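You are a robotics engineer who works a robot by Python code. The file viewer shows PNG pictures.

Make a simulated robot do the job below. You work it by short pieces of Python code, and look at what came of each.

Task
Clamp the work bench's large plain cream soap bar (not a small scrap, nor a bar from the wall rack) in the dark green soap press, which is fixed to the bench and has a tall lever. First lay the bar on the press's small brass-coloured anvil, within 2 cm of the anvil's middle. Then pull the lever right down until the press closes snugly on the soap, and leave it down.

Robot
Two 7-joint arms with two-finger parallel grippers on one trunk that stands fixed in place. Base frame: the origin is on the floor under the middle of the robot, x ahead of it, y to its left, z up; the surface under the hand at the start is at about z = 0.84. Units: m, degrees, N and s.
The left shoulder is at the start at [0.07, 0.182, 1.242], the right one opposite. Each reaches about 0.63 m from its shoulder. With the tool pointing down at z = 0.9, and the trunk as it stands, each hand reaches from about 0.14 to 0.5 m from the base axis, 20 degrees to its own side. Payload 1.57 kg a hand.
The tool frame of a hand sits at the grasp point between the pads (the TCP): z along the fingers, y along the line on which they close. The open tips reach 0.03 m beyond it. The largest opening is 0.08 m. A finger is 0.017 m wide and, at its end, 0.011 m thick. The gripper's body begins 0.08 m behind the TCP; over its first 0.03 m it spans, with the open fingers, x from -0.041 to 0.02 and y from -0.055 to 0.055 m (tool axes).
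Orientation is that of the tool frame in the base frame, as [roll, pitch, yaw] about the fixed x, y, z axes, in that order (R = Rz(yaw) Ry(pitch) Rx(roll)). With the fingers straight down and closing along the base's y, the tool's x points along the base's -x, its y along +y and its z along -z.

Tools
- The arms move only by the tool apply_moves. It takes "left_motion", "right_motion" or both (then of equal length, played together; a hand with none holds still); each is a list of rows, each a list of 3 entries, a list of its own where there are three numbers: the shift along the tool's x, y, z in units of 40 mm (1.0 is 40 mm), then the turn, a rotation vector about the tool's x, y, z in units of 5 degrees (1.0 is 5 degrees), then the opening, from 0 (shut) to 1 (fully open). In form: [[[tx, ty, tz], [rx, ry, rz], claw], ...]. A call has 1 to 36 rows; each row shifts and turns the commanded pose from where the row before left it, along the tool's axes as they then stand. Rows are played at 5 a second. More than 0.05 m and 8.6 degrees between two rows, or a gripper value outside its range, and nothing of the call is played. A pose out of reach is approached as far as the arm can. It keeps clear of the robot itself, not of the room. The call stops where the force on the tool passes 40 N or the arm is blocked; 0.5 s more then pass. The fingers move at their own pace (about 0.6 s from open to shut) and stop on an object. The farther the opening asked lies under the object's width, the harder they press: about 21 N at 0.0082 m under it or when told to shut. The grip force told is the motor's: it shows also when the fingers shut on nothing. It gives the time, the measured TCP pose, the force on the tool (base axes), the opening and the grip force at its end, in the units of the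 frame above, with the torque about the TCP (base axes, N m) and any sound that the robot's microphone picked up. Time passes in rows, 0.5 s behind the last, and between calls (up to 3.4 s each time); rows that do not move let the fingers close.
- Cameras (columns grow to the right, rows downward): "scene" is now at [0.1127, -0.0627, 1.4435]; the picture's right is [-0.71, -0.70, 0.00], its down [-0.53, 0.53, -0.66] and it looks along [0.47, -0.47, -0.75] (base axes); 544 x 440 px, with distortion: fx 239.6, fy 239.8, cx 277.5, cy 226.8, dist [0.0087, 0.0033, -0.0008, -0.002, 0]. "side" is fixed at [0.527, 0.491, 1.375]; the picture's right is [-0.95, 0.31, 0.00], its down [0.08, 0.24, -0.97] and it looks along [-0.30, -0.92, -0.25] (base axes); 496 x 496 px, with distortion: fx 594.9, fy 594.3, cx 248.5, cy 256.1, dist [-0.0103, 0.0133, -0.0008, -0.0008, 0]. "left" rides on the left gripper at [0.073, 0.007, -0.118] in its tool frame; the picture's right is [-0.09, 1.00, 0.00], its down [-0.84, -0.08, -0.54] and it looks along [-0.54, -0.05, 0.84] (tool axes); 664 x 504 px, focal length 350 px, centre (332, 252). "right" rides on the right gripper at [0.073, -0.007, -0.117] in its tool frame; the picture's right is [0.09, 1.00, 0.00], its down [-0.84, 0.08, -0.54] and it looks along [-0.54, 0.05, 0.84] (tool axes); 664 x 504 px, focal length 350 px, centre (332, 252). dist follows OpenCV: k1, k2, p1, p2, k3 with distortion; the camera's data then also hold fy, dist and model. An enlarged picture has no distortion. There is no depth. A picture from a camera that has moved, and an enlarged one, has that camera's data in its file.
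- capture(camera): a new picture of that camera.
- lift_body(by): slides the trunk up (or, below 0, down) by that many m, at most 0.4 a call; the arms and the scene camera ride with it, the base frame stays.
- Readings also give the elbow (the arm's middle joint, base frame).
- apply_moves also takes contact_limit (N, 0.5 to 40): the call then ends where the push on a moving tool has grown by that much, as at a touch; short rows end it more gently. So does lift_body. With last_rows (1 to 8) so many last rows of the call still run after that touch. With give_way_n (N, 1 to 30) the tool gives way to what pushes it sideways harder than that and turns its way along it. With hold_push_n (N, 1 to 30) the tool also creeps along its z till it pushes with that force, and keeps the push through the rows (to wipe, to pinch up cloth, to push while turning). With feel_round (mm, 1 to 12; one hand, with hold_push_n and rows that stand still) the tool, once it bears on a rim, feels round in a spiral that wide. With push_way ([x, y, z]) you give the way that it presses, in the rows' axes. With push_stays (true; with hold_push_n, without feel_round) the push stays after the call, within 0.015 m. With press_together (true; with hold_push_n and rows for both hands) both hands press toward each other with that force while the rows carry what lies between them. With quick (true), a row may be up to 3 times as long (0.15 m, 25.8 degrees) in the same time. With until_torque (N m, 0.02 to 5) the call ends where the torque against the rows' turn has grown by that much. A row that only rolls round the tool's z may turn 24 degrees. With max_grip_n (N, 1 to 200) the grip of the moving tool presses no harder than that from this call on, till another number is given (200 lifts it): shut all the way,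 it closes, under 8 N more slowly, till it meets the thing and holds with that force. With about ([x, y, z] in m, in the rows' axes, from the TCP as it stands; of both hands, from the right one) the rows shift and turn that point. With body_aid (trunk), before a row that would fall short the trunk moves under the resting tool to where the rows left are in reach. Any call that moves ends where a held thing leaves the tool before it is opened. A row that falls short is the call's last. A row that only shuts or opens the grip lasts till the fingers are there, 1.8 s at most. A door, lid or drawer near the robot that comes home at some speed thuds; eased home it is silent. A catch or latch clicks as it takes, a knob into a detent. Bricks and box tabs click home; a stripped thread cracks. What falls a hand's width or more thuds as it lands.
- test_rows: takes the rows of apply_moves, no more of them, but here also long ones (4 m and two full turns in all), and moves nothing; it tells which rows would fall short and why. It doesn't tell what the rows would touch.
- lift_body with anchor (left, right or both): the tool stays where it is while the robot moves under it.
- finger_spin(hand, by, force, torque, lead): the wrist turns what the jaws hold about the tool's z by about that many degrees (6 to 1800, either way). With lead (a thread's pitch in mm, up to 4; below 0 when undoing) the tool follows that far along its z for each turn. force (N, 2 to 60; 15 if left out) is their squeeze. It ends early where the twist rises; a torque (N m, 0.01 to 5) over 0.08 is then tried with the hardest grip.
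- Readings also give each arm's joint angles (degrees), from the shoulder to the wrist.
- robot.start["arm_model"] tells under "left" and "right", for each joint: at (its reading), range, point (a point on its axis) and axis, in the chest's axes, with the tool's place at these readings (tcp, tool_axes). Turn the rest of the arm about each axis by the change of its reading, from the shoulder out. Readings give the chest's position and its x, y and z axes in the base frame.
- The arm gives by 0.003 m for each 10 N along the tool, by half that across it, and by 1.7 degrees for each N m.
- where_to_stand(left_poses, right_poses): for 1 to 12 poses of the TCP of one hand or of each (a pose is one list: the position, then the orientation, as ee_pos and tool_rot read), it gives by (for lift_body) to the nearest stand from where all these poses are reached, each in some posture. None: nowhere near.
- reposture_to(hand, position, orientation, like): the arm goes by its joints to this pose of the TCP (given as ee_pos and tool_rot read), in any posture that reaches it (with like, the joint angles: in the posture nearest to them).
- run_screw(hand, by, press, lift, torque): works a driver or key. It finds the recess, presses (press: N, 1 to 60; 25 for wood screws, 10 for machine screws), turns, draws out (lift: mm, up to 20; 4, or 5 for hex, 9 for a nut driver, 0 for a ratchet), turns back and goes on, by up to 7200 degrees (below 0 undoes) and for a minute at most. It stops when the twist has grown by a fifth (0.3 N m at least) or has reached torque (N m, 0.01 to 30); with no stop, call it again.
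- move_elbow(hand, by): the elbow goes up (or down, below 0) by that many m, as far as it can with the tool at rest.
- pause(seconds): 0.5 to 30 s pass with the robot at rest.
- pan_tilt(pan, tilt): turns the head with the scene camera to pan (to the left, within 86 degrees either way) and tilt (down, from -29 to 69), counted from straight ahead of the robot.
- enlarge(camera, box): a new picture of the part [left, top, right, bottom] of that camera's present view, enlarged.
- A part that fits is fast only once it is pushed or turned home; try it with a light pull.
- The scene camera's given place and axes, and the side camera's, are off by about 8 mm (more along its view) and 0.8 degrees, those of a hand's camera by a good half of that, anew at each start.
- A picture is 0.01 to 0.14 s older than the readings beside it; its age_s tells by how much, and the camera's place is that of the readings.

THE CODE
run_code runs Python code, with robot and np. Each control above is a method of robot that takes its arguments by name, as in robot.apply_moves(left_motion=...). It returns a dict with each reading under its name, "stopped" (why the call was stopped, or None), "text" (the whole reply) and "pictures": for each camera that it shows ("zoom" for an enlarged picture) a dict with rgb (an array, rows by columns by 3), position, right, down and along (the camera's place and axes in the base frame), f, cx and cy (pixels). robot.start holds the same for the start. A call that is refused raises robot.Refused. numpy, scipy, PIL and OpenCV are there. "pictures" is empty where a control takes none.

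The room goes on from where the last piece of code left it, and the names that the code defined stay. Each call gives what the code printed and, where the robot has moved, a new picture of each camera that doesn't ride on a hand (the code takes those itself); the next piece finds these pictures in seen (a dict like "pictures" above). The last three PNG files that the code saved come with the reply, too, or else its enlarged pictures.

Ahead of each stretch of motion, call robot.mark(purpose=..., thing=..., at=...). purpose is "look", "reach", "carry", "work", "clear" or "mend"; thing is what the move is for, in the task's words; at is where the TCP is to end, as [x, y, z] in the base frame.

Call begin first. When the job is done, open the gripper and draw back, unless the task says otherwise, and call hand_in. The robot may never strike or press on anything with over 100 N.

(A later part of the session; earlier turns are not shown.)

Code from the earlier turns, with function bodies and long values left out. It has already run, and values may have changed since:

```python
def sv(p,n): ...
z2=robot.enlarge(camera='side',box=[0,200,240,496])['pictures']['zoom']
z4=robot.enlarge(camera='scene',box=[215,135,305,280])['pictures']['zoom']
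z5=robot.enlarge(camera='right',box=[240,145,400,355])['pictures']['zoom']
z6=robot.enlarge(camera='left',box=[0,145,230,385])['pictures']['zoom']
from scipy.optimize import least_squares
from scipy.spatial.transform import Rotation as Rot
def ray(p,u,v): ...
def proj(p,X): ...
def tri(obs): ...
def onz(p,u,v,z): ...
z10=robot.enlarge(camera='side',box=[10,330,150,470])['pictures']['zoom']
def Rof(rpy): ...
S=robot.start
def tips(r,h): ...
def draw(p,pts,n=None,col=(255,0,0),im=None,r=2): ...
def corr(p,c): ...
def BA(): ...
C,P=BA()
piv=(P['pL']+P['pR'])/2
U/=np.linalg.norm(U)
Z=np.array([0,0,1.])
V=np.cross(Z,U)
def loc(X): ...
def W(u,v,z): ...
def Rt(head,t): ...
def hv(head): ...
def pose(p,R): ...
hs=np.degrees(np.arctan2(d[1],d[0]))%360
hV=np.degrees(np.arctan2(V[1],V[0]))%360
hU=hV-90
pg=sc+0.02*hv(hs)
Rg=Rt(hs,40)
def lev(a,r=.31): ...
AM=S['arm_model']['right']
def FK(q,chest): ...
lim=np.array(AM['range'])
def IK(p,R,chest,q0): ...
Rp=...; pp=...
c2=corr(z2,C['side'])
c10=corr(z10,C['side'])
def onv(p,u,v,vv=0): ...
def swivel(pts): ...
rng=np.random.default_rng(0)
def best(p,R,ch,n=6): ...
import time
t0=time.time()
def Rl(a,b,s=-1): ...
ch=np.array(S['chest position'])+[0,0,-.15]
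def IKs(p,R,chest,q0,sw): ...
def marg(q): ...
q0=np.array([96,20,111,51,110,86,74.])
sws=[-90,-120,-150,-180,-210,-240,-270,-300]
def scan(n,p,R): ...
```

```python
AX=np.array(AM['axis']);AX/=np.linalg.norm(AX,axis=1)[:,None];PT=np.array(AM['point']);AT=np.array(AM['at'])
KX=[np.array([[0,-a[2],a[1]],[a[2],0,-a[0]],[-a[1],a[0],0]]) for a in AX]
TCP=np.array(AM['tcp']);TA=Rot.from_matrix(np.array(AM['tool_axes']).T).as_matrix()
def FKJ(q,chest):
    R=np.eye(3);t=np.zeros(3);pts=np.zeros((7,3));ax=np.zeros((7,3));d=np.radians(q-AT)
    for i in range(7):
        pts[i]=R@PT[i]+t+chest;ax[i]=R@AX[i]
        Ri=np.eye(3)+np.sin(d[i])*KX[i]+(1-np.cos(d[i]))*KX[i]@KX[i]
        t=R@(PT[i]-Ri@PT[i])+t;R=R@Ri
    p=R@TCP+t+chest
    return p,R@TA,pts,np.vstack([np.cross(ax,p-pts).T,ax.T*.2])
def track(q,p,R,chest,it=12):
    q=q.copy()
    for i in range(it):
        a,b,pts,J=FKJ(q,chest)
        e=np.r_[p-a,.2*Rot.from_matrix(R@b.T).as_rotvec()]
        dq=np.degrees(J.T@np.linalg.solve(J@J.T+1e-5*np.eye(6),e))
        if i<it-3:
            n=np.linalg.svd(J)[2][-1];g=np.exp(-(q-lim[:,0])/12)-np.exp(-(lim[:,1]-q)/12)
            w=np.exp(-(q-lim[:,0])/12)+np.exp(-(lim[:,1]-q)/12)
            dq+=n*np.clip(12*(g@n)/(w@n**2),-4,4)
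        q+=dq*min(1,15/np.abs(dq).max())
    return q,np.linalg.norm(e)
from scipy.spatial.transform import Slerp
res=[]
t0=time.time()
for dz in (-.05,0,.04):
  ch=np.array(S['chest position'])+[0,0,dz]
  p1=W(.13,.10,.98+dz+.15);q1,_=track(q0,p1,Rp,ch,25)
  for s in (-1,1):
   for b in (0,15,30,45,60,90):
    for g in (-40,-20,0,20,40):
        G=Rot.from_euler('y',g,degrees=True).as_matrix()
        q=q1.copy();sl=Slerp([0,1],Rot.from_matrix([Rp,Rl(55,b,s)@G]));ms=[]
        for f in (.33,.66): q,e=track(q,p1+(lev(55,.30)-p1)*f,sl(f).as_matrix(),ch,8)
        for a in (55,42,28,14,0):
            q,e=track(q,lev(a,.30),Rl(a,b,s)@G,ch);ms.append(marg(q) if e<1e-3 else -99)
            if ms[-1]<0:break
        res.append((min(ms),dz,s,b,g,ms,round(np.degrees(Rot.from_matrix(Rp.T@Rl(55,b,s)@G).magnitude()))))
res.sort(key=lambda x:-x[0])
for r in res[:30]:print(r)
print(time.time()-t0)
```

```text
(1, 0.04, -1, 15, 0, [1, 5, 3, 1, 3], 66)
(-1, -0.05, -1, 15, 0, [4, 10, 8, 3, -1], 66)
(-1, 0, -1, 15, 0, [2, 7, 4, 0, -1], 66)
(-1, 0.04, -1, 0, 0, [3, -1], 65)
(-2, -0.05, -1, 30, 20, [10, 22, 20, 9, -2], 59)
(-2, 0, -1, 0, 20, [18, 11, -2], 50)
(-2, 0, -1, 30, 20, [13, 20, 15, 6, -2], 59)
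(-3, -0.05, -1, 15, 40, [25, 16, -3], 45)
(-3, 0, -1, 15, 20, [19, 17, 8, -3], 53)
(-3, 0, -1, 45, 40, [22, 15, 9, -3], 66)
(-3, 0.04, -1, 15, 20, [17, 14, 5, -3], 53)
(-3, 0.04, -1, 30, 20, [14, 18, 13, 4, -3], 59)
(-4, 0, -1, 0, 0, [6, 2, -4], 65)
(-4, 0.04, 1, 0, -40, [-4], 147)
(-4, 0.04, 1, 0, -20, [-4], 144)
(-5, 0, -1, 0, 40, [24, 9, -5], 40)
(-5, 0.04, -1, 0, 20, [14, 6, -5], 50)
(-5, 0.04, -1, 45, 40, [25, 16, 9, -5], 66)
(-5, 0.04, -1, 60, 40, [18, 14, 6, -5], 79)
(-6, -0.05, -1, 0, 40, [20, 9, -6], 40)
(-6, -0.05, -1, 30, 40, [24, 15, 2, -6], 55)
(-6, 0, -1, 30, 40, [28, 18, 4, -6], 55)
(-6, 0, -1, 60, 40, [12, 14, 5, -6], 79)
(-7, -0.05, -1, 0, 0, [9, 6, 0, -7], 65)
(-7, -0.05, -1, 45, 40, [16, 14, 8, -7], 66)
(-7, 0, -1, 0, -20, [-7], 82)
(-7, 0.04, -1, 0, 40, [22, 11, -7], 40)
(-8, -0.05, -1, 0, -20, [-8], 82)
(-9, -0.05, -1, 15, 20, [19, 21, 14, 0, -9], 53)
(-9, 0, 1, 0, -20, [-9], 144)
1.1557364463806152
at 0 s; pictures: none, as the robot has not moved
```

```python
def use(h):
    global AM,AX,PT,AT,KX,TCP,TA,lim
    AM=S['arm_model'][h];lim=np.array(AM['range'])
    AX=np.array(AM['axis']);AX/=np.linalg.norm(AX,axis=1)[:,None];PT=np.array(AM['point']);AT=np.array(AM['at'])
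    KX=[np.array([[0,-a[2],a[1]],[a[2],0,-a[0]],[-a[1],a[0],0]]) for a in AX]
    TCP=np.array(AM['tcp']);TA=Rot.from_matrix(np.array(AM['tool_axes']).T).as_matrix()
for h in ('left','right'):
  use(h);res=[]
  for dz in (-.15,-.12):
    ch=np.array(S['chest position'])+[0,0,dz]
    if h=='right': p1=W(.13,.10,.98);R1=Rp;q1,_=track(q0,p1,Rp,ch,25)
    else: q1=AT.copy();p1,R1,_,_=FKJ(q1,ch)
    for s in (-1,1):
     for rr in (.29,.33):
      for b in ((15,30,45) if h=='right' else (75,90,105,120)):
       for g in (-55,-45,-35,-20,0,10,20,35,45):
        G=Rot.from_euler('y',g,degrees=True).as_matrix()
        q=q1.copy();sl=Slerp([0,1],Rot.from_matrix([R1,Rl(55,b,s)@G]));ms=[];qs=[]
        for f in (.33,.66): q,e=track(q,p1+(lev(55,rr)-p1)*f,sl(f).as_matrix(),ch,8)
        for a in (55,42,28,14,0):
            q,e=track(q,lev(a,rr),Rl(a,b,s)@G,ch);ms.append(marg(q) if e<1e-3 else -99);qs.append(q.round(0))
            if ms[-1]<0:break
        res.append((min(ms),dz,s,rr,b,g,ms,round(np.degrees(Rot.from_matrix(R1.T@Rl(55,b,s)@G).magnitude())),qs[0],qs[-1]))
  res.sort(key=lambda x:-x[0]);print(h)
  for r in res[:12]:print(r)
```

```text
left
(-99, -0.15, -1, 0.29, 75, -55, [-99], 155, array([ 150.,  -54.,  -96.,    5.,  -67.,  135., -105.]), array([ 150.,  -54.,  -96.,    5.,  -67.,  135., -105.]))
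(-99, -0.15, -1, 0.29, 75, -45, [-99], 151, array([ 149.,  -53.,  -95.,    5.,  -66.,  135., -102.]), array([ 149.,  -53.,  -95.,    5.,  -66.,  135., -102.]))
(-99, -0.15, -1, 0.29, 75, -35, [-99], 146, array([149., -52., -94.,   5., -65., 134., -98.]), array([149., -52., -94.,   5., -65., 134., -98.]))
(-99, -0.15, -1, 0.29, 75, -20, [-99], 141, array([147., -50., -93.,   5., -63., 132., -93.]), array([147., -50., -93.,   5., -63., 132., -93.]))
(-99, -0.15, -1, 0.29, 75, 0, [-99], 134, array([146., -47., -92.,   5., -60., 130., -86.]), array([146., -47., -92.,   5., -60., 130., -86.]))
(-99, -0.15, -1, 0.29, 75, 10, [-99], 131, array([145., -46., -92.,   5., -59., 128., -83.]), array([145., -46., -92.,   5., -59., 128., -83.]))
(-99, -0.15, -1, 0.29, 75, 20, [-99], 128, array([144., -44., -91.,   5., -57., 126., -79.]), array([144., -44., -91.,   5., -57., 126., -79.]))
(-99, -0.15, -1, 0.29, 75, 35, [-99], 125, array([142., -43., -91.,   5., -55., 122., -74.]), array([142., -43., -91.,   5., -55., 122., -74.]))
(-99, -0.15, -1, 0.29, 75, 45, [-99], 124, array([141., -41., -91.,   5., -53., 119., -71.]), array([141., -41., -91.,   5., -53., 119., -71.]))
(-99, -0.15, -1, 0.29, 90, -55, [-99], 155, array([ 148.,  -52.,  -93.,    5.,  -66.,  138., -106.]), array([ 148.,  -52.,  -93.,    5.,  -66.,  138., -106.]))
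(-99, -0.15, -1, 0.29, 90, -45, [-99], 152, array([ 147.,  -50.,  -92.,    5.,  -65.,  137., -102.]), array([ 147.,  -50.,  -92.,    5.,  -65.,  137., -102.]))
(-99, -0.15, -1, 0.29, 90, -35, [-99], 149, array([146., -49., -92.,   5., -63., 137., -98.]), array([146., -49., -92.,   5., -63., 137., -98.]))
right
(4, -0.15, -1, 0.33, 15, 0, [5, 12, 16, 15, 4], 66, array([141.,  32., 134.,  47.,  88., 110.,  47.]), array([122.,  32., 143., 127.,  90.,  92., -99.]))
(3, -0.15, -1, 0.29, 15, 10, [9, 16, 20, 16, 3], 59, array([138.,  30., 130.,  47.,  87., 106.,  44.]), array([121.,  31., 144., 126., 101.,  94., -97.]))
(3, -0.15, -1, 0.33, 15, 10, [10, 14, 16, 4, 3], 59, array([148.,  26., 129.,  55.,  82., 105.,  46.]), array([ 140.,   53.,  144.,  136.,   92.,   68., -112.]))
(3, -0.12, -1, 0.29, 15, 0, [3, 13, 14, 10, 3], 66, array([126.,  37., 135.,  41.,  96., 112.,  41.]), array([106.,  26., 144., 110.,  99., 103., -89.]))
(2, -0.15, -1, 0.29, 15, 0, [2, 12, 16, 13, 5], 66, array([127.,  37., 132.,  33., 100., 113.,  50.]), array([118.,  28., 142., 115.,  93.,  97., -88.]))
(0, -0.12, -1, 0.29, 15, 10, [10, 18, 19, 11, 0], 59, array([137.,  30., 130.,  54.,  86., 105.,  37.]), array([107.,  27., 147., 121., 107., 103., -98.]))
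(0, -0.12, -1, 0.33, 15, 0, [6, 13, 18, 12, 0], 66, array([140.,  32., 135.,  54.,  85., 109.,  39.]), array([ 107.,   28.,  147.,  122.,   96.,  101., -101.]))
(-1, -0.15, -1, 0.29, 15, 20, [14, 20, 19, 5, -1], 53, array([144.,  22., 124.,  56.,  83., 101.,  43.]), array([ 123.,   36.,  148.,  135.,  110.,   91., -109.]))
(-1, -0.15, -1, 0.33, 15, 35, [17, 7, -1], 47, array([151.,   6., 114.,  66.,  78.,  98.,  48.]), array([161., -22., 118., 145.,  97.,  83., -24.]))
(-1, -0.15, -1, 0.33, 15, 45, [20, -1], 45, array([150.,  -1., 110.,  68.,  76.,  95.,  51.]), array([159., -24., 112., 114.,  82.,  82.,  20.]))
(-2, -0.15, -1, 0.33, 30, 35, [6, 12, -2], 55, array([143.,  22., 123.,  27.,  70., 109.,  60.]), array([163., -25., 120., 134.,  83.,  77., -15.]))
(-3, -0.12, -1, 0.29, 15, 45, [23, 7, -3], 45, array([144.,  -0., 112.,  78.,  80.,  88.,  39.]), array([155., -16., 131., 147., 118.,  70., -37.]))
at 0 s; pictures: none, as the robot has not moved
```

```python
use('right')
def family(p,R,ch):
    out={}
    for i in range(150):
        q=rng.uniform(lim[:,0],lim[:,1]);q[3]=80
        for k in range(6):
            q,e=track(q,p,R,ch,3)
        if e>1e-3: continue
        q=(q+180)%360-180
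        m=marg(q)
        if m<0: continue
        sw=swivel(FKJ(q,ch)[2]);key=(int(np.sign(q[5])),int(q[1]>90),int(round(sw/30)*30))
        if key not in out or out[key][0]<m: out[key]=(m,q.round(0))
    for k in sorted(out):print('  ',k,*out[k])
ch=np.array(S['chest position'])+[0,0,-.15]
def scan2(n,p,R,ch,sws=(-30,0,30,60,90,120),show=60):
    q=IKs(p,R,ch,np.array([30,50,-40,90,-30,70,0.]),60);o={};qs={}
    for seq in ([s for s in sws if s>=60],[s for s in sws if s<60][::-1]):
        qq=q.copy()
        for sw in seq:
            qq=IKs(p,R,ch,qq,sw);qs[sw]=qq.round(0)
    print(n)
    for sw in sws: print('   ',sw,marg(qs[sw]),qs[sw],loc(FKJ(qs[sw],ch)[2][3]).round(2))
scan2('g',pg,Rg,ch);scan2('mid',W(.22,.05,.95),Rp,ch);scan2('p',pp,Rp,ch)
```

```text
g
    -30 -52 [ 204.  156.  -77.  119. -184.  167.   44.] [0.4  0.19 0.92]
    0 -35 [ 178.  160.  -84.  119. -109.  150.  108.] [0.46 0.24 0.9 ]
    30 -14 [151. 161. -92. 119. -90. 124. 114.] [0.53 0.3  0.92]
    60 -12 [125. 159. -99. 119. -78.  97. 111.] [0.57 0.35 0.98]
    90 -6 [  98.  153. -105.  119.  -63.   72.  102.] [0.57 0.38 1.06]
    120 1 [  71.  146. -108.  119.  -40.   51.   83.] [0.54 0.38 1.14]
mid
    -30 -29 [  48.   12.   52.  111. -164.  144.  114.] [0.36 0.1  0.96]
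    0 -14 [  30.   29.   40.  111. -126.  129.  144.] [0.36 0.18 0.94]
    30 9 [  12.   48.   33.  111. -104.  106.  156.] [0.37 0.26 0.96]
    60 13 [-14.  68.  37. 111. -88.  80. 159.] [0.38 0.31 1.02]
    90 -36 [-102.   79.  105.  111.  -70.   55.  154.] [0.38 0.34 1.1 ]
    120 -99 [-165.   63.  147.  111.  -39.   34.  133.] [0.39 0.31 1.18]
p
    -30 -439 [-478.  154.  586.   51. -171.  104.  104.] [0.32 0.12 1.02]
    0 -420 [-486.  144.  563.   51. -141.   98.  116.] [0.32 0.16 1.01]
    30 -423 [-489.  131.  538.   51. -114.   88.  124.] [0.32 0.2  1.02]
    60 -417 [-483.  120.  505.   51.  -87.   74.  127.] [0.32 0.22 1.04]
    90 -393 [-459.  113.  456.   51.  -59.   62.  123.] [0.31 0.23 1.08]
    120 -365 [-431.  117.  404.   51.  -26.   53.  111.] [0.31 0.22 1.11]
at 0 s; pictures: none, as the robot has not moved
```

```python
for n,p,R in [('g',pg,Rg),('mid',W(.22,.05,.95),Rp),('p',pp,Rp),('l55 side',lev(55),Rl(55,15)),('l28 side',lev(28),Rl(28,15)),('l0 side',lev(2),Rl(2,15)),('l0 side30',lev(2),Rl(2,30))]:
    print(n);family(p,R,ch)
```

```text
, 0, -150) 25 [140.  48.  95. 119.  66.  77. -10.]
   (1, 0, -120) 25 [121.  46. 100. 119.  74.  90. -15.]
   (1, 0, -90) 5 [ 95.  42. 106. 119.  84. 110. -19.]
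   (1, 0, 60) 11 [-55.  21.  81. 119. -78.  97. 111.]
   (1, 1, -180) 15 [ -5. 132. -96. 119.  47.  56.   5.]
   (1, 1, -150) 15 [-17. 132. -92. 119.  55.  63.  -1.]
   (1, 1, -120) 7 [-59. 134. -80. 119.  74.  89. -14.]
   (1, 1, 120) 4 [  60.  143. -108.  119.  -28.   46.   73.]
   (1, 1, 150) 9 [  35.  138. -105.  119.    6.   41.   42.]
mid
   (-1, 0, -150) 27 [ 130.    4.  119.  111.  -92.  -80. -138.]
   (-1, 0, -120) 14 [ 112.   -3.  103.  111.  -79. -101. -137.]
   (-1, 0, -90) 2 [ 100.   -5.   94.  111.  -71. -113. -133.]
   (-1, 0, 30) 17 [  6.  55.  32. 111.  81. -98. -22.]
   (-1, 0, 60) 33 [-11.  67.  36. 111.  91. -82. -21.]
   (-1, 0, 90) 4 [-62.  79.  71. 111. 103. -63. -24.]
   (-1, 0, 150) 4 [ 165.   34.  143.  111. -137.  -36. -116.]
   (-1, 1, 60) 17 [ 144.  104. -130.  111.   99.  -70.  -22.]
   (-1, 1, 90) 33 [ 95. 100. -89. 111. 107. -58. -25.]
   (-1, 1, 120) 33 [ 35. 107. -42. 111. 123. -44. -34.]
   (-1, 1, 150) 2 [  -6.  136.  -34.  111. -162.  -29.  -95.]
   (1, 0, -180) 15 [148.  16. 132. 111.  72.  57.  46.]
   (1, 0, -150) 26 [133.   5. 121. 111.  86.  76.  42.]
   (1, 0, -90) 2 [ 99.  -5.  93. 111. 110. 113.  47.]
   (1, 0, 30) 14 [  3.  58.  32. 111. -97.  94. 158.]
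   (1, 0, 60) 14 [-43.  77.  56. 111. -80.  68. 158.]
   (1, 0, 90) 14 [-43.  77.  56. 111. -80.  67. 158.]
   (1, 0, 150) 3 [167.  36. 144. 111.  38.  34.  69.]
   (1, 1, 60) 14 [ 143.  104. -129.  111.  -81.   69.  158.]
   (1, 1, 90) 24 [ 42. 105. -47. 111. -61.  46. 148.]
   (1, 1, 120) 29 [ 14. 118. -33. 111. -37.  33. 131.]
p
   (-1, 0, -90) 25 [  92.   18.  102.   51.  -60.  -90. -104.]
   (-1, 0, -60) 13 [  73.   20.   69.   51.  -20. -102.  -90.]
   (-1, 0, 0) 17 [ 54.  36.  24.  51.  38. -98. -64.]
   (-1, 0, 30) 33 [ 52.  54. -14.  51.  77. -82. -54.]
   (-1, 0, 60) 46 [ 65.  64. -52.  51. 104. -69. -54.]
   (-1, 0, 90) 49 [ 70.  65. -63.  51. 110. -66. -55.]
   (-1, 0, 120) 17 [ 104.   64. -126.   51.  147.  -54.  -66.]
   (-1, 1, -180) 2 [ -64.  143.  -22.   51. -127.  -59. -102.]
   (-1, 1, 150) 5 [ -61.  132.    1.   51. -158.  -52.  -90.]
   (-1, 1, 180) 5 [ -61.  135.   -6.   51. -150.  -54.  -94.]
   (1, 0, -150) 13 [108.  27. 134.  51.  83.  72.  72.]
   (1, 0, -90) 22 [ 88.  18.  96.  51. 127.  93.  78.]
   (1, 0, 0) 19 [  53.   39.   19.   51. -135.   96.  118.]
   (1, 0, 30) 34 [  52.   55.  -16.   51. -101.   81.  126.]
   (1, 0, 60) 46 [ 65.  64. -52.  51. -76.  69. 126.]
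   (1, 0, 90) 49 [ 88.  67. -96.  51. -52.  59. 121.]
   (1, 0, 120) 31 [  99.   66. -116.   51.  -40.   56.  117.]
   (1, 1, -180) 2 [-64. 144. -24.  51.  55.  60.  77.]
   (1, 1, -150) 0 [-66. 147. -31.  51.  64.  64.  75.]
   (1, 1, 120) 0 [-66. 121.  30.  51. -13.  51. 106.]
   (1, 1, 150) 5 [-61. 128.  10.  51.  10.  51.  95.]
   (1, 1, 180) 5 [-61. 136.  -8.  51.  33.  54.  85.]
l55 side
   (-1, 0, -180) 6 [ 137.   37.  141.   41.  -96. -108. -132.]
   (-1, 0, -30) 0 [  86.   45.   17.   41.   80. -115.  -87.]
   (-1, 0, 0) 10 [  85.   53.   -5.   41.  103. -105.  -87.]
   (-1, 0, 30) 19 [ 91.  62. -37.  41. 128. -96. -92.]
   (-1, 0, 60) 22 [ 97.  65. -52.  41. 138. -93. -95.]
   (-1, 1, -180) 4 [ -42.  143.  -37.   41.  -98. -107. -132.]
   (-1, 1, 90) 1 [ -62.  113.   84.   41.  163.  -89. -103.]
   (-1, 1, 120) 9 [ -37.  122.   19.   41. -155.  -90. -119.]
   (1, 0, -150) 2 [133.  34. 130.  41.  97. 113.  48.]
   (1, 0, 0) 7 [ 84.  51.   1.  41. -83. 108.  93.]
   (1, 0, 30) 19 [ 91.  62. -39.  41. -51.  96.  88.]
   (1, 0, 60) 26 [116.  67. -93.  41. -19.  89.  78.]
   (1, 0, 90) 26 [118.  67. -96.  41. -18.  89.  77.]
   (1, 1, -180) 5 [-42. 142. -36.  41.  81. 107.  48.]
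   (1, 1, 90) 20 [-46. 116.  47.  41.   4.  88.  69.]
   (1, 1, 120) 26 [-38. 121.  24.  41.  21.  89.  63.]
   (1, 1, 150) 17 [-36. 130.  -4.  41.  46.  95.  54.]
   (1, 1, 180) 8 [-40. 139. -29.  41.  72. 104.  49.]
l28 side
   (-1, 0, 0) 19 [ 20.  41.  40. 110. 104. -96. -91.]
   (-1, 0, 30) 34 [  -2.   59.   39.  110.  121.  -74. -101.]
   (-1, 0, 60) 34 [ -11.   63.   42.  110.  126.  -68. -104.]
   (-1, 0, 90) 2 [ -64.   76.   76.  110.  150.  -53. -124.]
   (-1, 0, 180) 12 [ 158.   26.  133.  110. -109.  -88.  155.]
   (-1, 1, 60) 7 [ 163.  114. -136.  110.  130.  -65. -107.]
   (-1, 1, 90) 14 [ 118.  104. -105.  110.  150.  -53. -123.]
   (-1, 1, 120) 3 [  23.  119.  -41.  110. -158.  -50. -169.]
   (-1, 1, 150) 5 [  -2.  137.  -39.  110. -129.  -66.  167.]
   (-1, 1, 180) 0 [ -14.  147.  -43.  110. -117.  -78.  159.]
   (1, 0, -180) 16 [154.  22. 131. 110.  74.  93. -27.]
   (1, 0, -150) 5 [140.  12. 122. 110.  85. 110. -30.]
   (1, 0, 0) 19 [ 20.  41.  40. 110. -76.  96.  89.]
   (1, 0, 30) 34 [  1.  57.  39. 110. -62.  76.  81.]
   (1, 0, 60) 34 [-14.  65.  43. 110. -52.  66.  74.]
   (1, 0, 180) 8 [162.  29. 135. 110.  67.  83. -23.]
   (1, 1, 60) 22 [ 145.  108. -125.  110.  -41.   58.   66.]
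   (1, 1, 90) 34 [ 118.  104. -105.  110.  -30.   53.   57.]
   (1, 1, 120) 34 [ 42. 110. -50. 110.   4.  48.  27.]
   (1, 1, 150) 7 [ -6. 140. -40. 110.  55.  69. -16.]
   (1, 1, 180) 0 [-13. 147. -43. 110.  63.  78. -21.]
l0 side
   (-1, 0, -150) 7 [122.  28. 140. 122. -90. -96.  90.]
   (-1, 0, 0) 9 [   3.    6.   54.  122.   84. -106. -141.]
   (-1, 0, 30) 22 [ -20.   27.   40.  122.  100.  -74. -142.]
   (-1, 0, 60) 22 [ -29.   36.   37.  122.  108.  -61. -146.]
   (-1, 0, 90) 7 [ -53.   58.   38.  122.  135.  -36. -165.]
   (-1, 1, 60) 3 [ 141.  133. -144.  122.  118.  -48. -152.]
   (-1, 1, 90) 4 [ 131.  125. -143.  122.  130.  -39. -161.]
   (-1, 1, 120) 22 [  29.  106.  -73.  122. -142.  -34.  121.]
   (-1, 1, 150) 22 [ -16.  117.  -42.  122. -117.  -49.  102.]
   (-1, 1, 180) 20 [ -32.  127.  -37.  122. -107.  -62.   95.]
   (1, 0, -180) 4 [132.  38. 143. 122.  84.  81. -89.]
   (1, 0, -150) 7 [114.  20. 136. 122.  96. 108. -89.]
   (1, 0, 0) 8 [  4.   5.  54. 122. -96. 107.  39.]
   (1, 0, 30) 22 [-13.  20.  43. 122. -84.  83.  39.]
   (1, 0, 60) 22 [-35.  43.  36. 122. -66.  53.  31.]
   (1, 0, 90) 19 [-47.  54.  37. 122. -51.  40.  20.]
   (1, 0, 150) 8 [162.  63. 139. 122.  63.  50. -79.]
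   (1, 1, -180) 10 [-44. 137. -36. 122.  81.  76. -88.]
   (1, 1, 60) 3 [ 147.  139. -144.  122.  -67.   55.   32.]
   (1, 1, 90) 12 [ 112.  114. -135.  122.  -25.   30.   -3.]
   (1, 1, 120) 22 [ 16. 107. -62. 122.  45.  36. -64.]
   (1, 1, 150) 22 [  5. 109. -54. 122.  50.  39. -69.]
   (1, 1, 180) 19 [-33. 128. -37. 122.  74.  63. -85.]
l0 side30
   (-1, 0, -150) 16 [126.  10. 131. 128. -86. -92. 100.]
   (-1, 0, -120) 4 [ 112.   -1.  122.  128.  -78. -111.  103.]
   (-1, 0, 0) 11 [   2.   20.   43.  128.   81. -104. -126.]
   (-1, 0, 30) 16 [ -13.   35.   38.  128.   90.  -83. -124.]
   (-1, 0, 60) 16 [ -30.   51.   39.  128.   99.  -62. -126.]
   (-1, 0, 90) 16 [ -49.   63.   46.  128.  109.  -46. -131.]
   (-1, 0, 180) 5 [ 152.   35.  142.  128. -102.  -56.  103.]
   (-1, 1, 60) 5 [ 152.  130. -142.  128.   98.  -63. -125.]
   (-1, 1, 90) 16 [  84.  107. -102.  128.  132.  -27. -149.]
   (-1, 1, 120) 16 [  70.  107.  -90.  128.  141.  -24. -156.]
   (-1, 1, 150) 16 [   2.  120.  -43.  128. -137.  -25.  129.]
   (-1, 1, 180) 2 [ -29.  145.  -39.  128. -102.  -56.  103.]
   (1, 0, -150) 16 [121.   6. 128. 128.  97.  99. -79.]
   (1, 0, 0) 11 [  2.  20.  43. 128. -99. 104.  54.]
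   (1, 0, 30) 16 [ -9.  31.  39. 128. -93.  89.  56.]
   (1, 0, 60) 16 [-25.  47.  38. 128. -84.  67.  55.]
   (1, 0, 90) 16 [-50.  63.  46. 128. -71.  45.  49.]
   (1, 0, 150) 5 [164.  47. 142. 128.  67.  41. -71.]
   (1, 0, 180) 6 [149.  33. 141. 128.  80.  59. -78.]
   (1, 1, 60) 6 [ 147.  127. -141.  128.  -79.   59.   54.]
   (1, 1, 90) 16 [ 122.  114. -129.  128.  -67.   41.   46.]
   (1, 1, 120) 16 [ 56. 107. -79. 128. -29.  22.  15.]
   (1, 1, 150) 16 [  1. 121. -43. 128.  45.  26. -53.]
   (1, 1, 180) 4 [-27. 143. -38. 128.  76.  53. -76.]
at 0 s; pictures: none, as the robot has not moved
```

```python
from scipy.interpolate import PchipInterpolator
last=S
def cur(h='right'): return np.array(last[h+'_ee_pos']),Rof(last[h+'_tool_rot'])
def torows(poses,p,R):
    rows=[]
    for p2,R2,g in poses:
        rows.append([list(map(float,R.T@(p2-p)/.04)),list(map(float,np.degrees(Rot.from_matrix(R.T@R2).as_rotvec())/5)),float(np.clip(g,0,1))]);p,R=p2,R2
    return rows
def path(wps,g0,step=.035,ang=6.5,start=None,ease=.6,n=None):
    p0,R0=cur() if start is None else start
    Y=np.array([np.r_[p0,0,0,0,g0]]+[np.r_[p,Rot.from_matrix(R0.T@R).as_rotvec(),g] for p,R,g in wps])
    def cost(Y): d=np.diff(Y,axis=0);return np.maximum(np.maximum(np.linalg.norm(d[:,:3],axis=1)/step,np.degrees(np.linalg.norm(d[:,3:6],axis=1))/ang),1e-6)
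    s=np.r_[0,np.cumsum(cost(Y))];f=PchipInterpolator(s,Y);ss=np.linspace(0,s[-1],400);L=np.r_[0,np.cumsum(cost(f(ss)))]
    n=n or max(2,int(np.ceil(L[-1]))+2)
    w=np.ones(n)
    if n>=4: w[[0,-1]]=.35;w[[1,-2]]=.75
    t=np.cumsum(w)/w.sum()*L[-1]
    poses=[(y[:3],R0@Rot.from_rotvec(y[3:6]).as_matrix(),y[6]) for y in f(np.interp(t,L,ss))]
    return torows(poses,p0,R0),poses
def show(r):
    global last;last=r
    print({k:v for k,v in r.items() if k.startswith('right') or k in('stopped','clock','chest position','sound','sounds')});print('loc',loc(r['right_ee_pos']))
robot.mark(purpose='reach',thing='large plain cream soap bar',at=list(map(float,pg)))
show(robot.lift_body(by=-.15))
pre=pg+[0,0,.06]+.01*hv(hs)
rows,ps=path([(pre,Rg,1)],1)
t=robot.test_rows(right_motion=rows+torows([(pg,Rg,1),(pg+[0,0,.07],Rg,1),(W(.22,.05,.95),Rp,1),(pp+[0,0,.015],Rp,1),(pp,Rp,1)],pre,Rg))
print(len(rows),{k:v for k,v in t.items() if k!='pictures'})
```

```text
{'stopped': None, 'clock': 2.4, 'right_ee_pos': [0.228, -0.3427, 1.1902], 'right_tool_rot': [-179.9, 0.1, 180.0], 'right_force': [0.3, 0.1, -0.6], 'right_wrist_torque': [0.02, -0.02, -0.02], 'right_finger_gap': 0.0802, 'right_gripper_force': 0.1, 'right_joint angles': [158.2, -5.7, 98.9, 64.0, 25.1, 115.6, 111.1], 'right_elbow': [0.1531, -0.1813, 1.2975], 'chest position': [0.0022, -0.0016, 1.0932]}
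loc [0.2984 0.1704 1.1902]
11 {'stopped': None, 'text': 'every row is in reach', 'every row is in reach': ''}
at 2 s; pictures: scene, side
```

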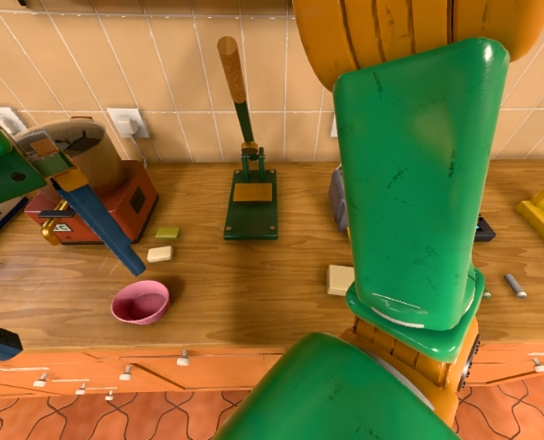

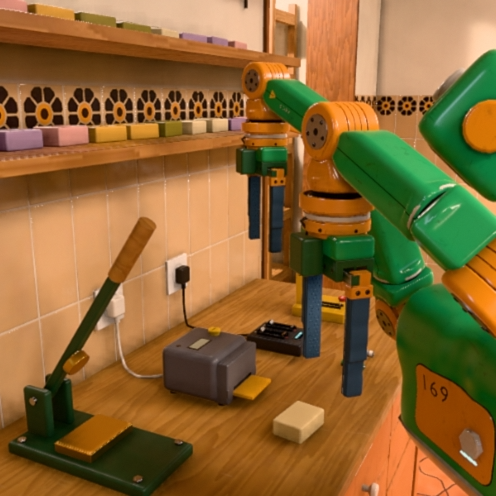

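```python
pr2=robot.capture(camera='right')['pictures']['right'];pr2['cam']='right'
z17=robot.enlarge(camera='scene',box=[190,25,320,250])['pictures']['zoom'];z17['cam']='scene'
show(robot.apply_moves(right_motion=rows))
pr3=robot.capture(camera='right')['pictures']['right'];pr3['cam']='right'
z18=robot.enlarge(camera='side',box=[240,300,400,460])['pictures']['zoom'];z18['cam']='side'
PP=np.array(list(P.values()))
draw(corr(pr2,C['right']),PP,'a.png',r=1);draw(corr(pr3,C['right']),np.vstack([PP,tips(last,'right')]),'b.png',r=1);draw(corr(z18,C['side']),np.vstack([PP,tips(last,'right')]),'c.png',r=1);
```

```text
{'stopped': None, 'clock': 5.7, 'right_ee_pos': [0.1434, -0.348, 0.9304], 'right_tool_rot': [-180.0, 39.9, -143.3], 'right_force': [-0.2, 0.3, 0.1], 'right_wrist_torque': [0.02, -0.01, -0.03], 'right_finger_gap': 0.0802, 'right_gripper_force': 0.0, 'right_joint angles': [152.8, 37.2, 81.0, 120.7, 53.6, 80.7, -1.7], 'right_elbow': [0.1395, -0.3311, 1.2375], "right joints allow a turn about the tool's z of": [190.0, -180.0], 'chest position': [0.0013, -0.0024, 1.0936]}
loc [0.3546 0.2339 0.9304]
at 6 s; pictures: scene, side, a.png, b.png, c.png
```

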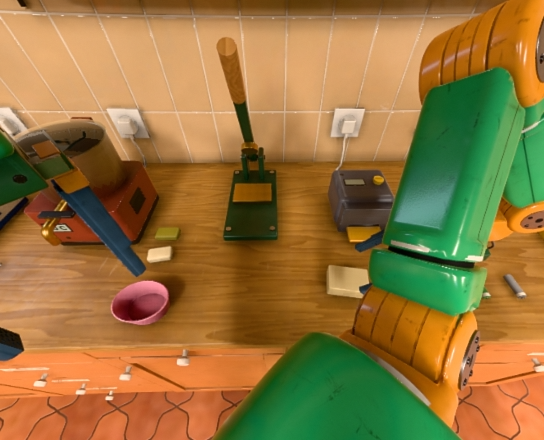

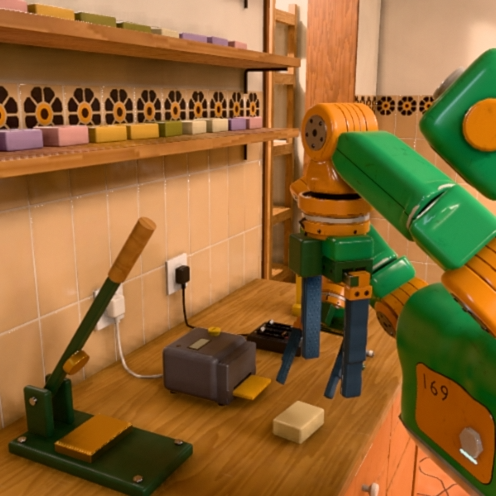

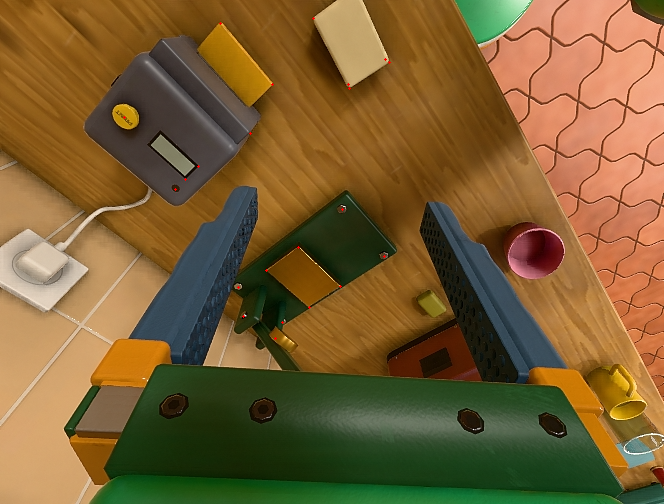

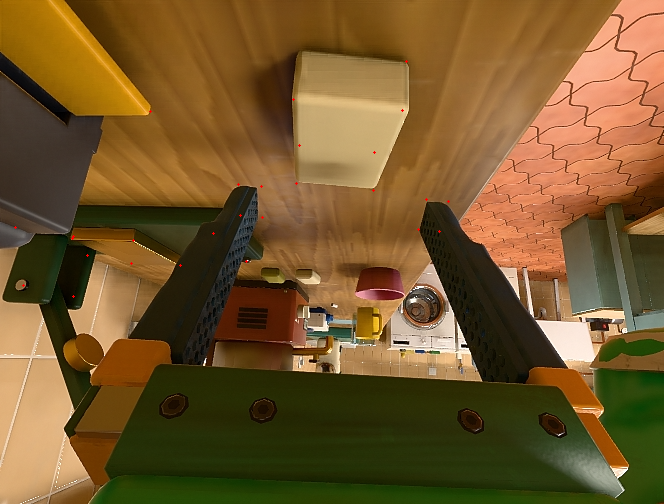

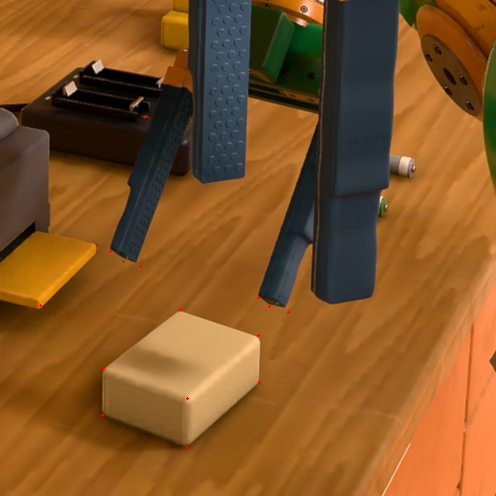

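```python
pg[2]=.874
rows,ps=path([(pg,Rg,.9)],1,step=.02)
rows+=[[[0,0,0],[0,0,0],0]]
show(robot.apply_moves(right_motion=rows))
pr4=robot.capture(camera='right')['pictures']['right'];pr4['cam']='right'
z19=robot.enlarge(camera='side',box=[250,350,360,460])['pictures']['zoom'];z19['cam']='side'
draw(corr(pr4,C['right']),np.vstack([PP,tips(last,'right')]),'b.png',r=1);draw(corr(z19,C['side']),np.vstack([PP,tips(last,'right')]),'c.png',r=1);
```

```text
{'stopped': None, 'clock': 8.2, 'right_ee_pos': [0.1535, -0.3437, 0.8747], 'right_tool_rot': [179.9, 40.0, -143.2], 'right_force': [0.8, -0.6, -0.1], 'right_wrist_torque': [-0.04, 0.0, 0.01], 'right_finger_gap': 0.0535, 'right_gripper_force': 21.2, 'right_joint angles': [150.3, 47.6, 91.4, 120.1, 61.2, 70.3, -6.7], 'right_elbow': [0.1332, -0.3568, 1.2075], "right joints allow a turn about the tool's z of": [190.0, -170.0], 'chest position': [0.0008, -0.0031, 1.0934]}
loc [0.3504 0.2237 0.8747]
at 8 s; pictures: scene, side, b.png, c.png
```

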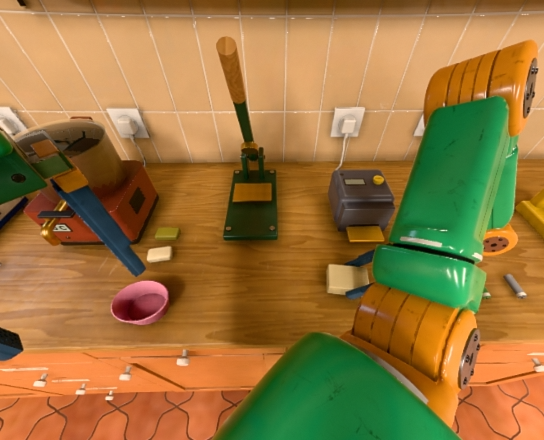

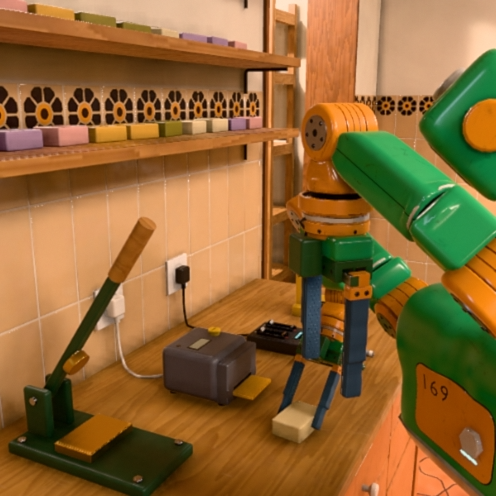

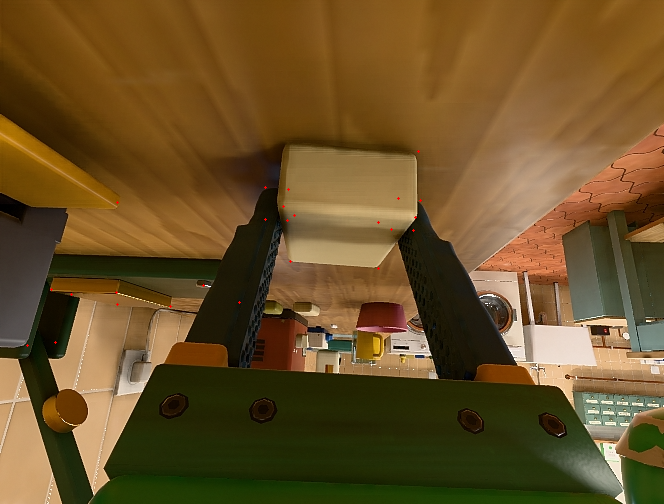

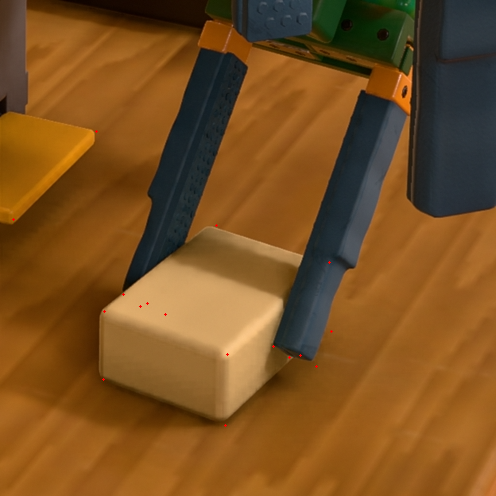

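```python
pp=W(.092,0,.908)+.019*hv(hV-13);Rp=Rt(hV-13,40)
rows,ps=path([(W(.346,.212,.915),Rg,0),(W(.27,.09,.942),Rt(214,40),0),(W(.16,.032,.937),Rp,0),(pp+[0,0,.014],Rp,0)],0,step=.03)
t=robot.test_rows(right_motion=rows);print(len(rows),t['text'])
if t['text'].startswith('every'):
    robot.mark(purpose='carry',thing='large plain cream soap bar',at=list(map(float,pp)))
    show(robot.apply_moves(right_motion=rows))
    pr5=robot.capture(camera='right')['pictures']['right'];pr5['cam']='right'
    z20=robot.enlarge(camera='side',box=[10,300,190,480])['pictures']['zoom'];z20['cam']='side'
    z21=robot.enlarge(camera='scene',box=[205,135,315,245])['pictures']['zoom'];z21['cam']='scene'
    draw(corr(z21,C['scene']),PP,'a.png',r=1);draw(corr(pr5,C['right']),PP,'b.png',r=1);draw(corr(z20,C['side']),np.vstack([PP,tips(last,'right')]),'c.png',r=1);
```

```text
15 every row is in reach
{'stopped': None, 'clock': 11.7, 'right_ee_pos': [0.477, -0.3791, 0.9241], 'right_tool_rot': [-179.7, 40.1, -147.9], 'right_force': [0.4, -0.5, -1.0], 'right_wrist_torque': [-0.01, 0.05, -0.02], 'right_finger_gap': 0.0535, 'right_gripper_force': 21.0, 'right_joint angles': [111.1, 23.4, 128.4, 55.9, 85.9, 75.3, 71.3], 'right_elbow': [0.2539, -0.2842, 1.1487], "right joints allow a turn about the tool's z of": [100.0, -240.0], 'chest position': [0.0031, -0.0026, 1.0916]}
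loc [0.0962 0.0206 0.9241]
at 12 s; pictures: scene, side, a.png, b.png, c.png
```

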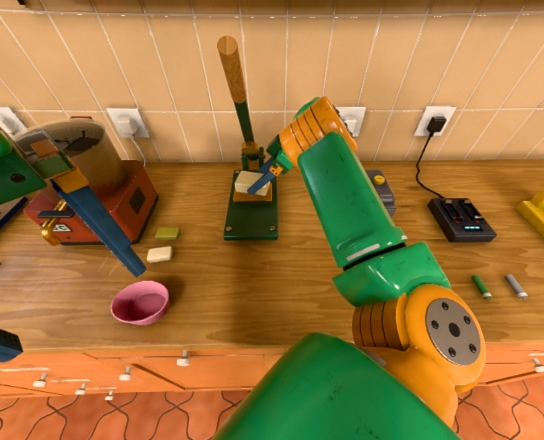

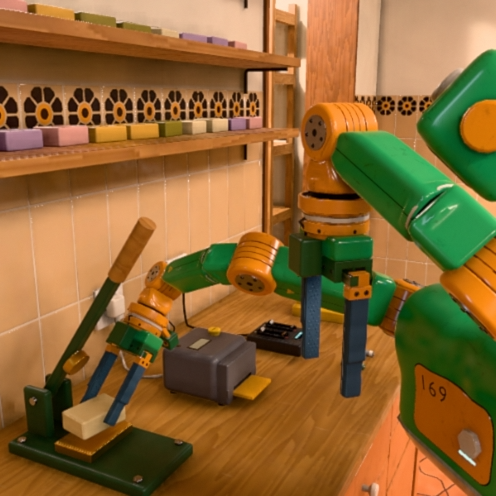

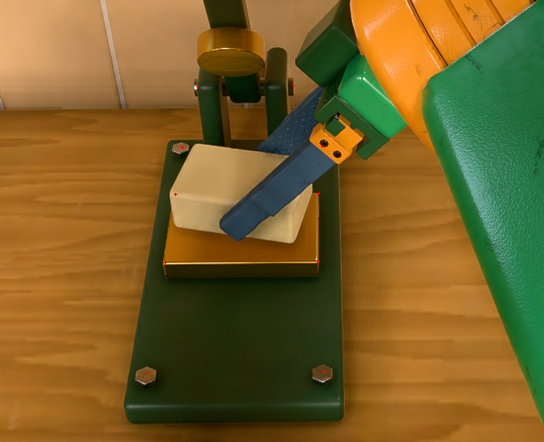

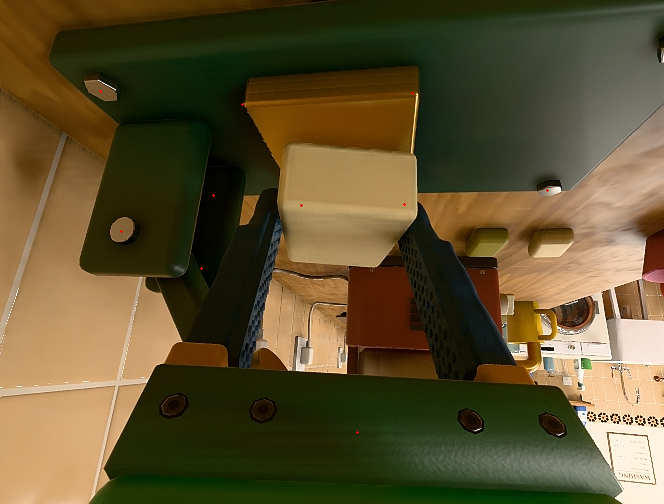

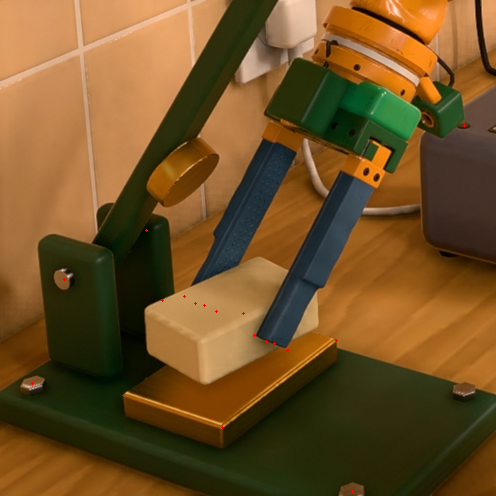

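```python
for off in (9,10,11,13):
    Rp=Rt(hV-off,40);pp=W(.091,0,.9055)+.019*hv(hV-off)
    rows,ps=path([(pp+[0,0,.007],Rp,0),(pp,Rp,0)],0,step=.005,ang=2)
    t=robot.test_rows(right_motion=rows);print(off,len(rows),t['text'])
    if t['text'].startswith('every'):break
show(robot.apply_moves(right_motion=rows,contact_limit=3))
pr6=robot.capture(camera='right')['pictures']['right'];pr6['cam']='right'
z22=robot.enlarge(camera='side',box=[40,370,150,480])['pictures']['zoom'];z22['cam']='side'
z23=robot.enlarge(camera='scene',box=[215,145,295,225])['pictures']['zoom'];z23['cam']='scene'
sv(z23,'a.png');sv(pr6,'b.png');sv(z22,'c.png')
```

```text
9 7 every row is in reach
{'stopped': "stopped in row 7 (right hand): the force on the tool changed by as much as was asked; the commanded pose now lies on the row's line, as far along as the tool got", 'clock': 13.6, 'right_ee_pos': [0.48, -0.3783, 0.9099], 'right_tool_rot': [179.9, 40.0, -143.9], 'right_force': [0.0, 0.2, -0.8], 'right_wrist_torque': [0.0, -0.06, 0.03], 'right_finger_gap': 0.0535, 'right_gripper_force': 21.4, 'right_joint angles': [103.5, 26.8, 127.3, 43.9, 89.2, 79.3, 73.7], 'right_elbow': [0.2545, -0.2956, 1.1229], "right joints allow a turn about the tool's z of": [90.0, -250.0], 'chest position': [0.0021, -0.0025, 1.0915]}
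loc [0.0946 0.0179 0.9099]
at 14 s; pictures: scene, side, a.png, b.png, c.png
```

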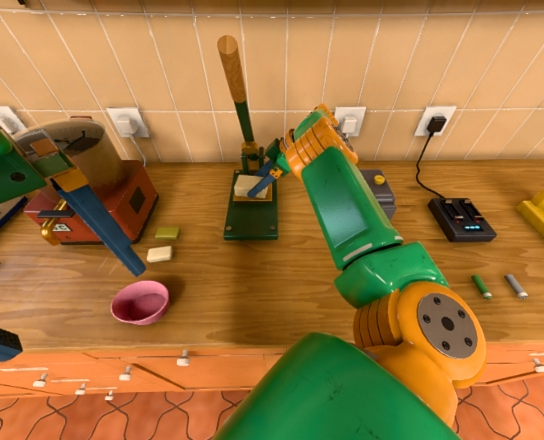

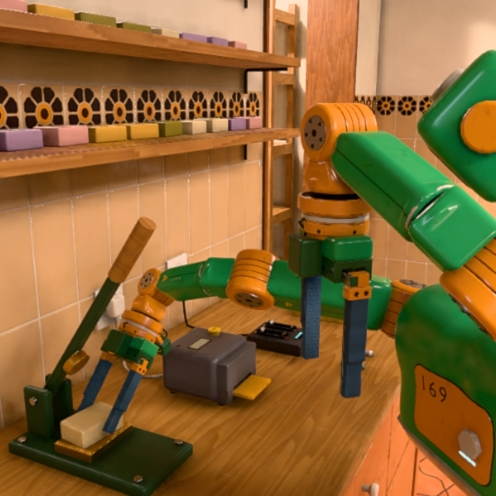

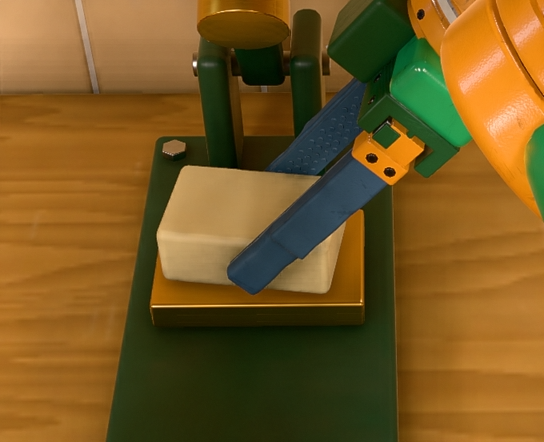

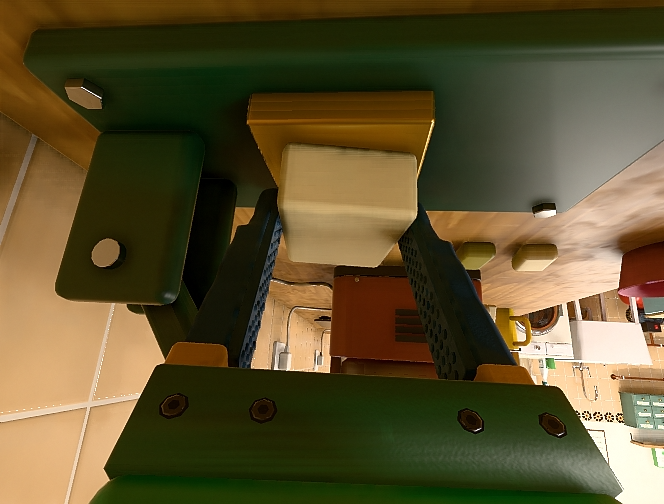

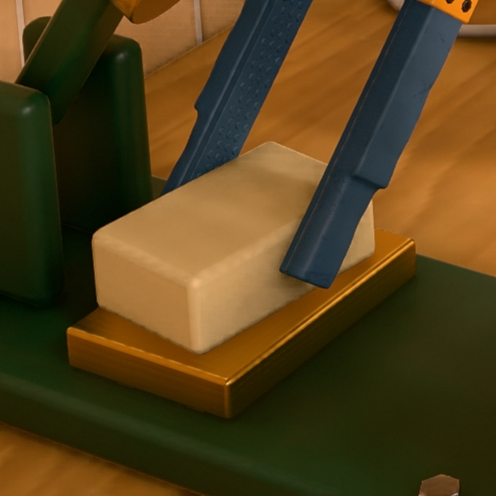

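```python
def RG(a,b,g): return Rl(a,b)@Rot.from_euler('y',g,degrees=True).as_matrix()
p0,R0=cur()
back=p0-.07*R0[:,2]+.005*V
for b,g,rr in [(20,10,.31),(25,10,.31),(30,20,.30),(30,10,.32),(15,0,.31),(25,15,.30),(35,20,.32)]:
    R1=RG(54.8,b,g)
    ps=[(back,R0,1),(lev(54.8,rr)-.075*R1[:,2],R1,1)]+[(lev(a,rr),RG(a,b,g),1) for a in np.linspace(54.8,-2,13)]
    t=robot.test_rows(right_motion=torows(ps,p0,R0));print(b,g,rr,t['text'])
```

```text
20 10 0.31 right hand would fall short: row 2, 3 (row 2: joint 6 at its end (1 is at the shoulder); short by 0.063 m and 15.0 degrees; another posture of the arm reaches the last pose; with body_aid the robot looks for a place from which the rows are in reach)
25 10 0.31 right hand would fall short: row 2, 3 (row 2: the arm is stretched; short by 0.112 m and 26.0 degrees; another posture of the arm reaches the last pose; with body_aid the robot looks for a place from which the rows are in reach)
30 20 0.3 right hand would fall short: row 2, 3, 13, 14, 15 (row 2: the arm is stretched; short by 0.12 m and 27.0 degrees; the last pose is in reach with the trunk moved by 0.05 m; with body_aid the robot looks for a place from which the rows are in reach)
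30 10 0.32 right hand would fall short: row 2, 3 (row 2: the arm is stretched; short by 0.146 m and 34.0 degrees; another posture of the arm reaches the last pose; with body_aid the robot looks for a place from which the rows are in reach)
15 0 0.31 right hand would fall short: row 2 (row 2: joint 6 at its end (1 is at the shoulder); short by 0.048 m and 13.0 degrees; another posture of the arm reaches the last pose; with body_aid the robot looks for a place from which the rows are in reach)
25 15 0.3 right hand would fall short: row 2, 3 (row 2: the arm is stretched; short by 0.093 m and 21.0 degrees; another posture of the arm reaches the last pose; with body_aid the robot looks for a place from which the rows are in reach)
35 20 0.32 right hand would fall short: row 2, 3, 12, 13, 14, 15 (row 2: the arm is stretched; short by 0.152 m and 33.0 degrees; the last pose is in reach with the trunk moved by 0.05 m; with body_aid the robot looks for a place from which the rows are in reach)
at 14 s; pictures: scene, side
```

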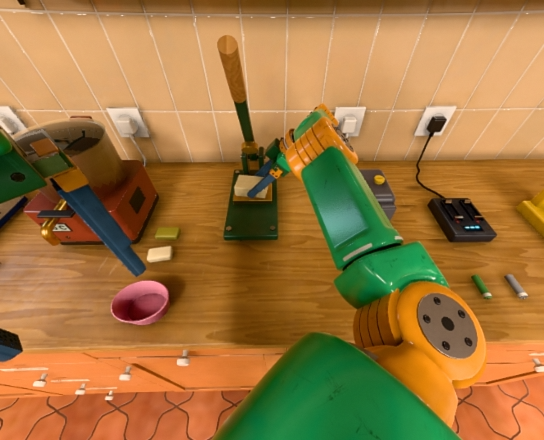

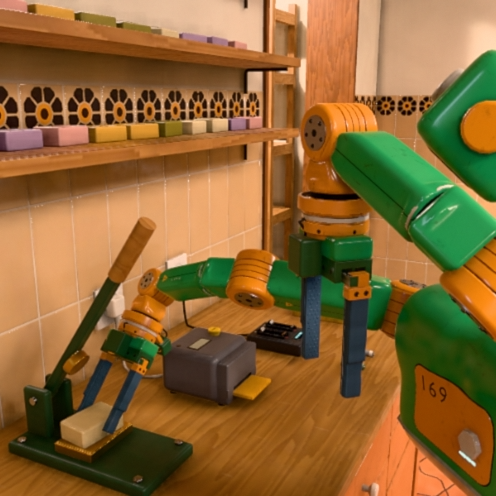

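```python
ch=np.array(last['chest position']);qn=np.array(last['right_joint angles'])
for (b0,g0,r0),(b,g,rr) in [((5,30,.33),(15,10,.31)),((5,25,.33),(15,10,.32)),((0,20,.33),(15,5,.32)),((10,30,.33),(20,15,.31)),((5,25,.34),(20,10,.32)),((5,20,.33),(10,10,.31)),((10,30,.33),(20,20,.30))]:
    R1=RG(54.8,b0,g0);p1=lev(54.8,r0)+.062*V
    ps=[(back,R0,1),(p1,R1,1)]+[(lev(a,rr),RG(a,b,g),1) for a in np.linspace(54.8,-4,13)]
    ps+=[(lev(2,rr)+.08*V+.02*Z,RG(2,b,g),1)]
    q=qn.copy();ms=[]
    for p,R,_ in ps:
        q,e=track(q,p,R,ch,20);ms.append(marg(q) if e<1e-3 else -99)
    t=robot.test_rows(right_motion=torows(ps,p0,R0));print(b0,g0,r0,b,g,rr,ms,t['text'])
```

```text
5 30 0.33 15 10 0.31 [25, 13, 10, 13, 14, 16, 17, 18, 19, 14, 11, 9, 9, 7, 8, 16] every row is in reach
5 25 0.33 15 10 0.32 [25, 13, 10, 13, 14, 15, 15, 16, 17, 11, 8, 6, 6, 8, 9, 14] every row is in reach
0 20 0.33 15 5 0.32 [25, 12, 7, 11, 13, 14, 15, 17, 19, 17, 13, 11, 10, 4, 0, 19] every row is in reach
10 30 0.33 20 15 0.31 [25, 13, 8, 13, 15, 17, 17, 18, 18, 11, 6, 3, 2, 4, -1, 9] every row is in reach
5 25 0.34 20 10 0.32 [25, 12, 5, 10, 13, 15, 16, 17, 18, 13, 8, 5, 5, 6, 0, 11] every row is in reach
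5 20 0.33 10 10 0.31 [25, 11, 13, 14, 15, 16, 16, 17, 17, 13, 10, 10, 7, 8, 9, 19] every row is in reach
10 30 0.33 20 20 0.3 [25, 13, 11, 15, 17, 18, 18, 19, 15, 8, 3, 0, 0, 2, -3, 6] every row is in reach
at 14 s; pictures: scene, side
```

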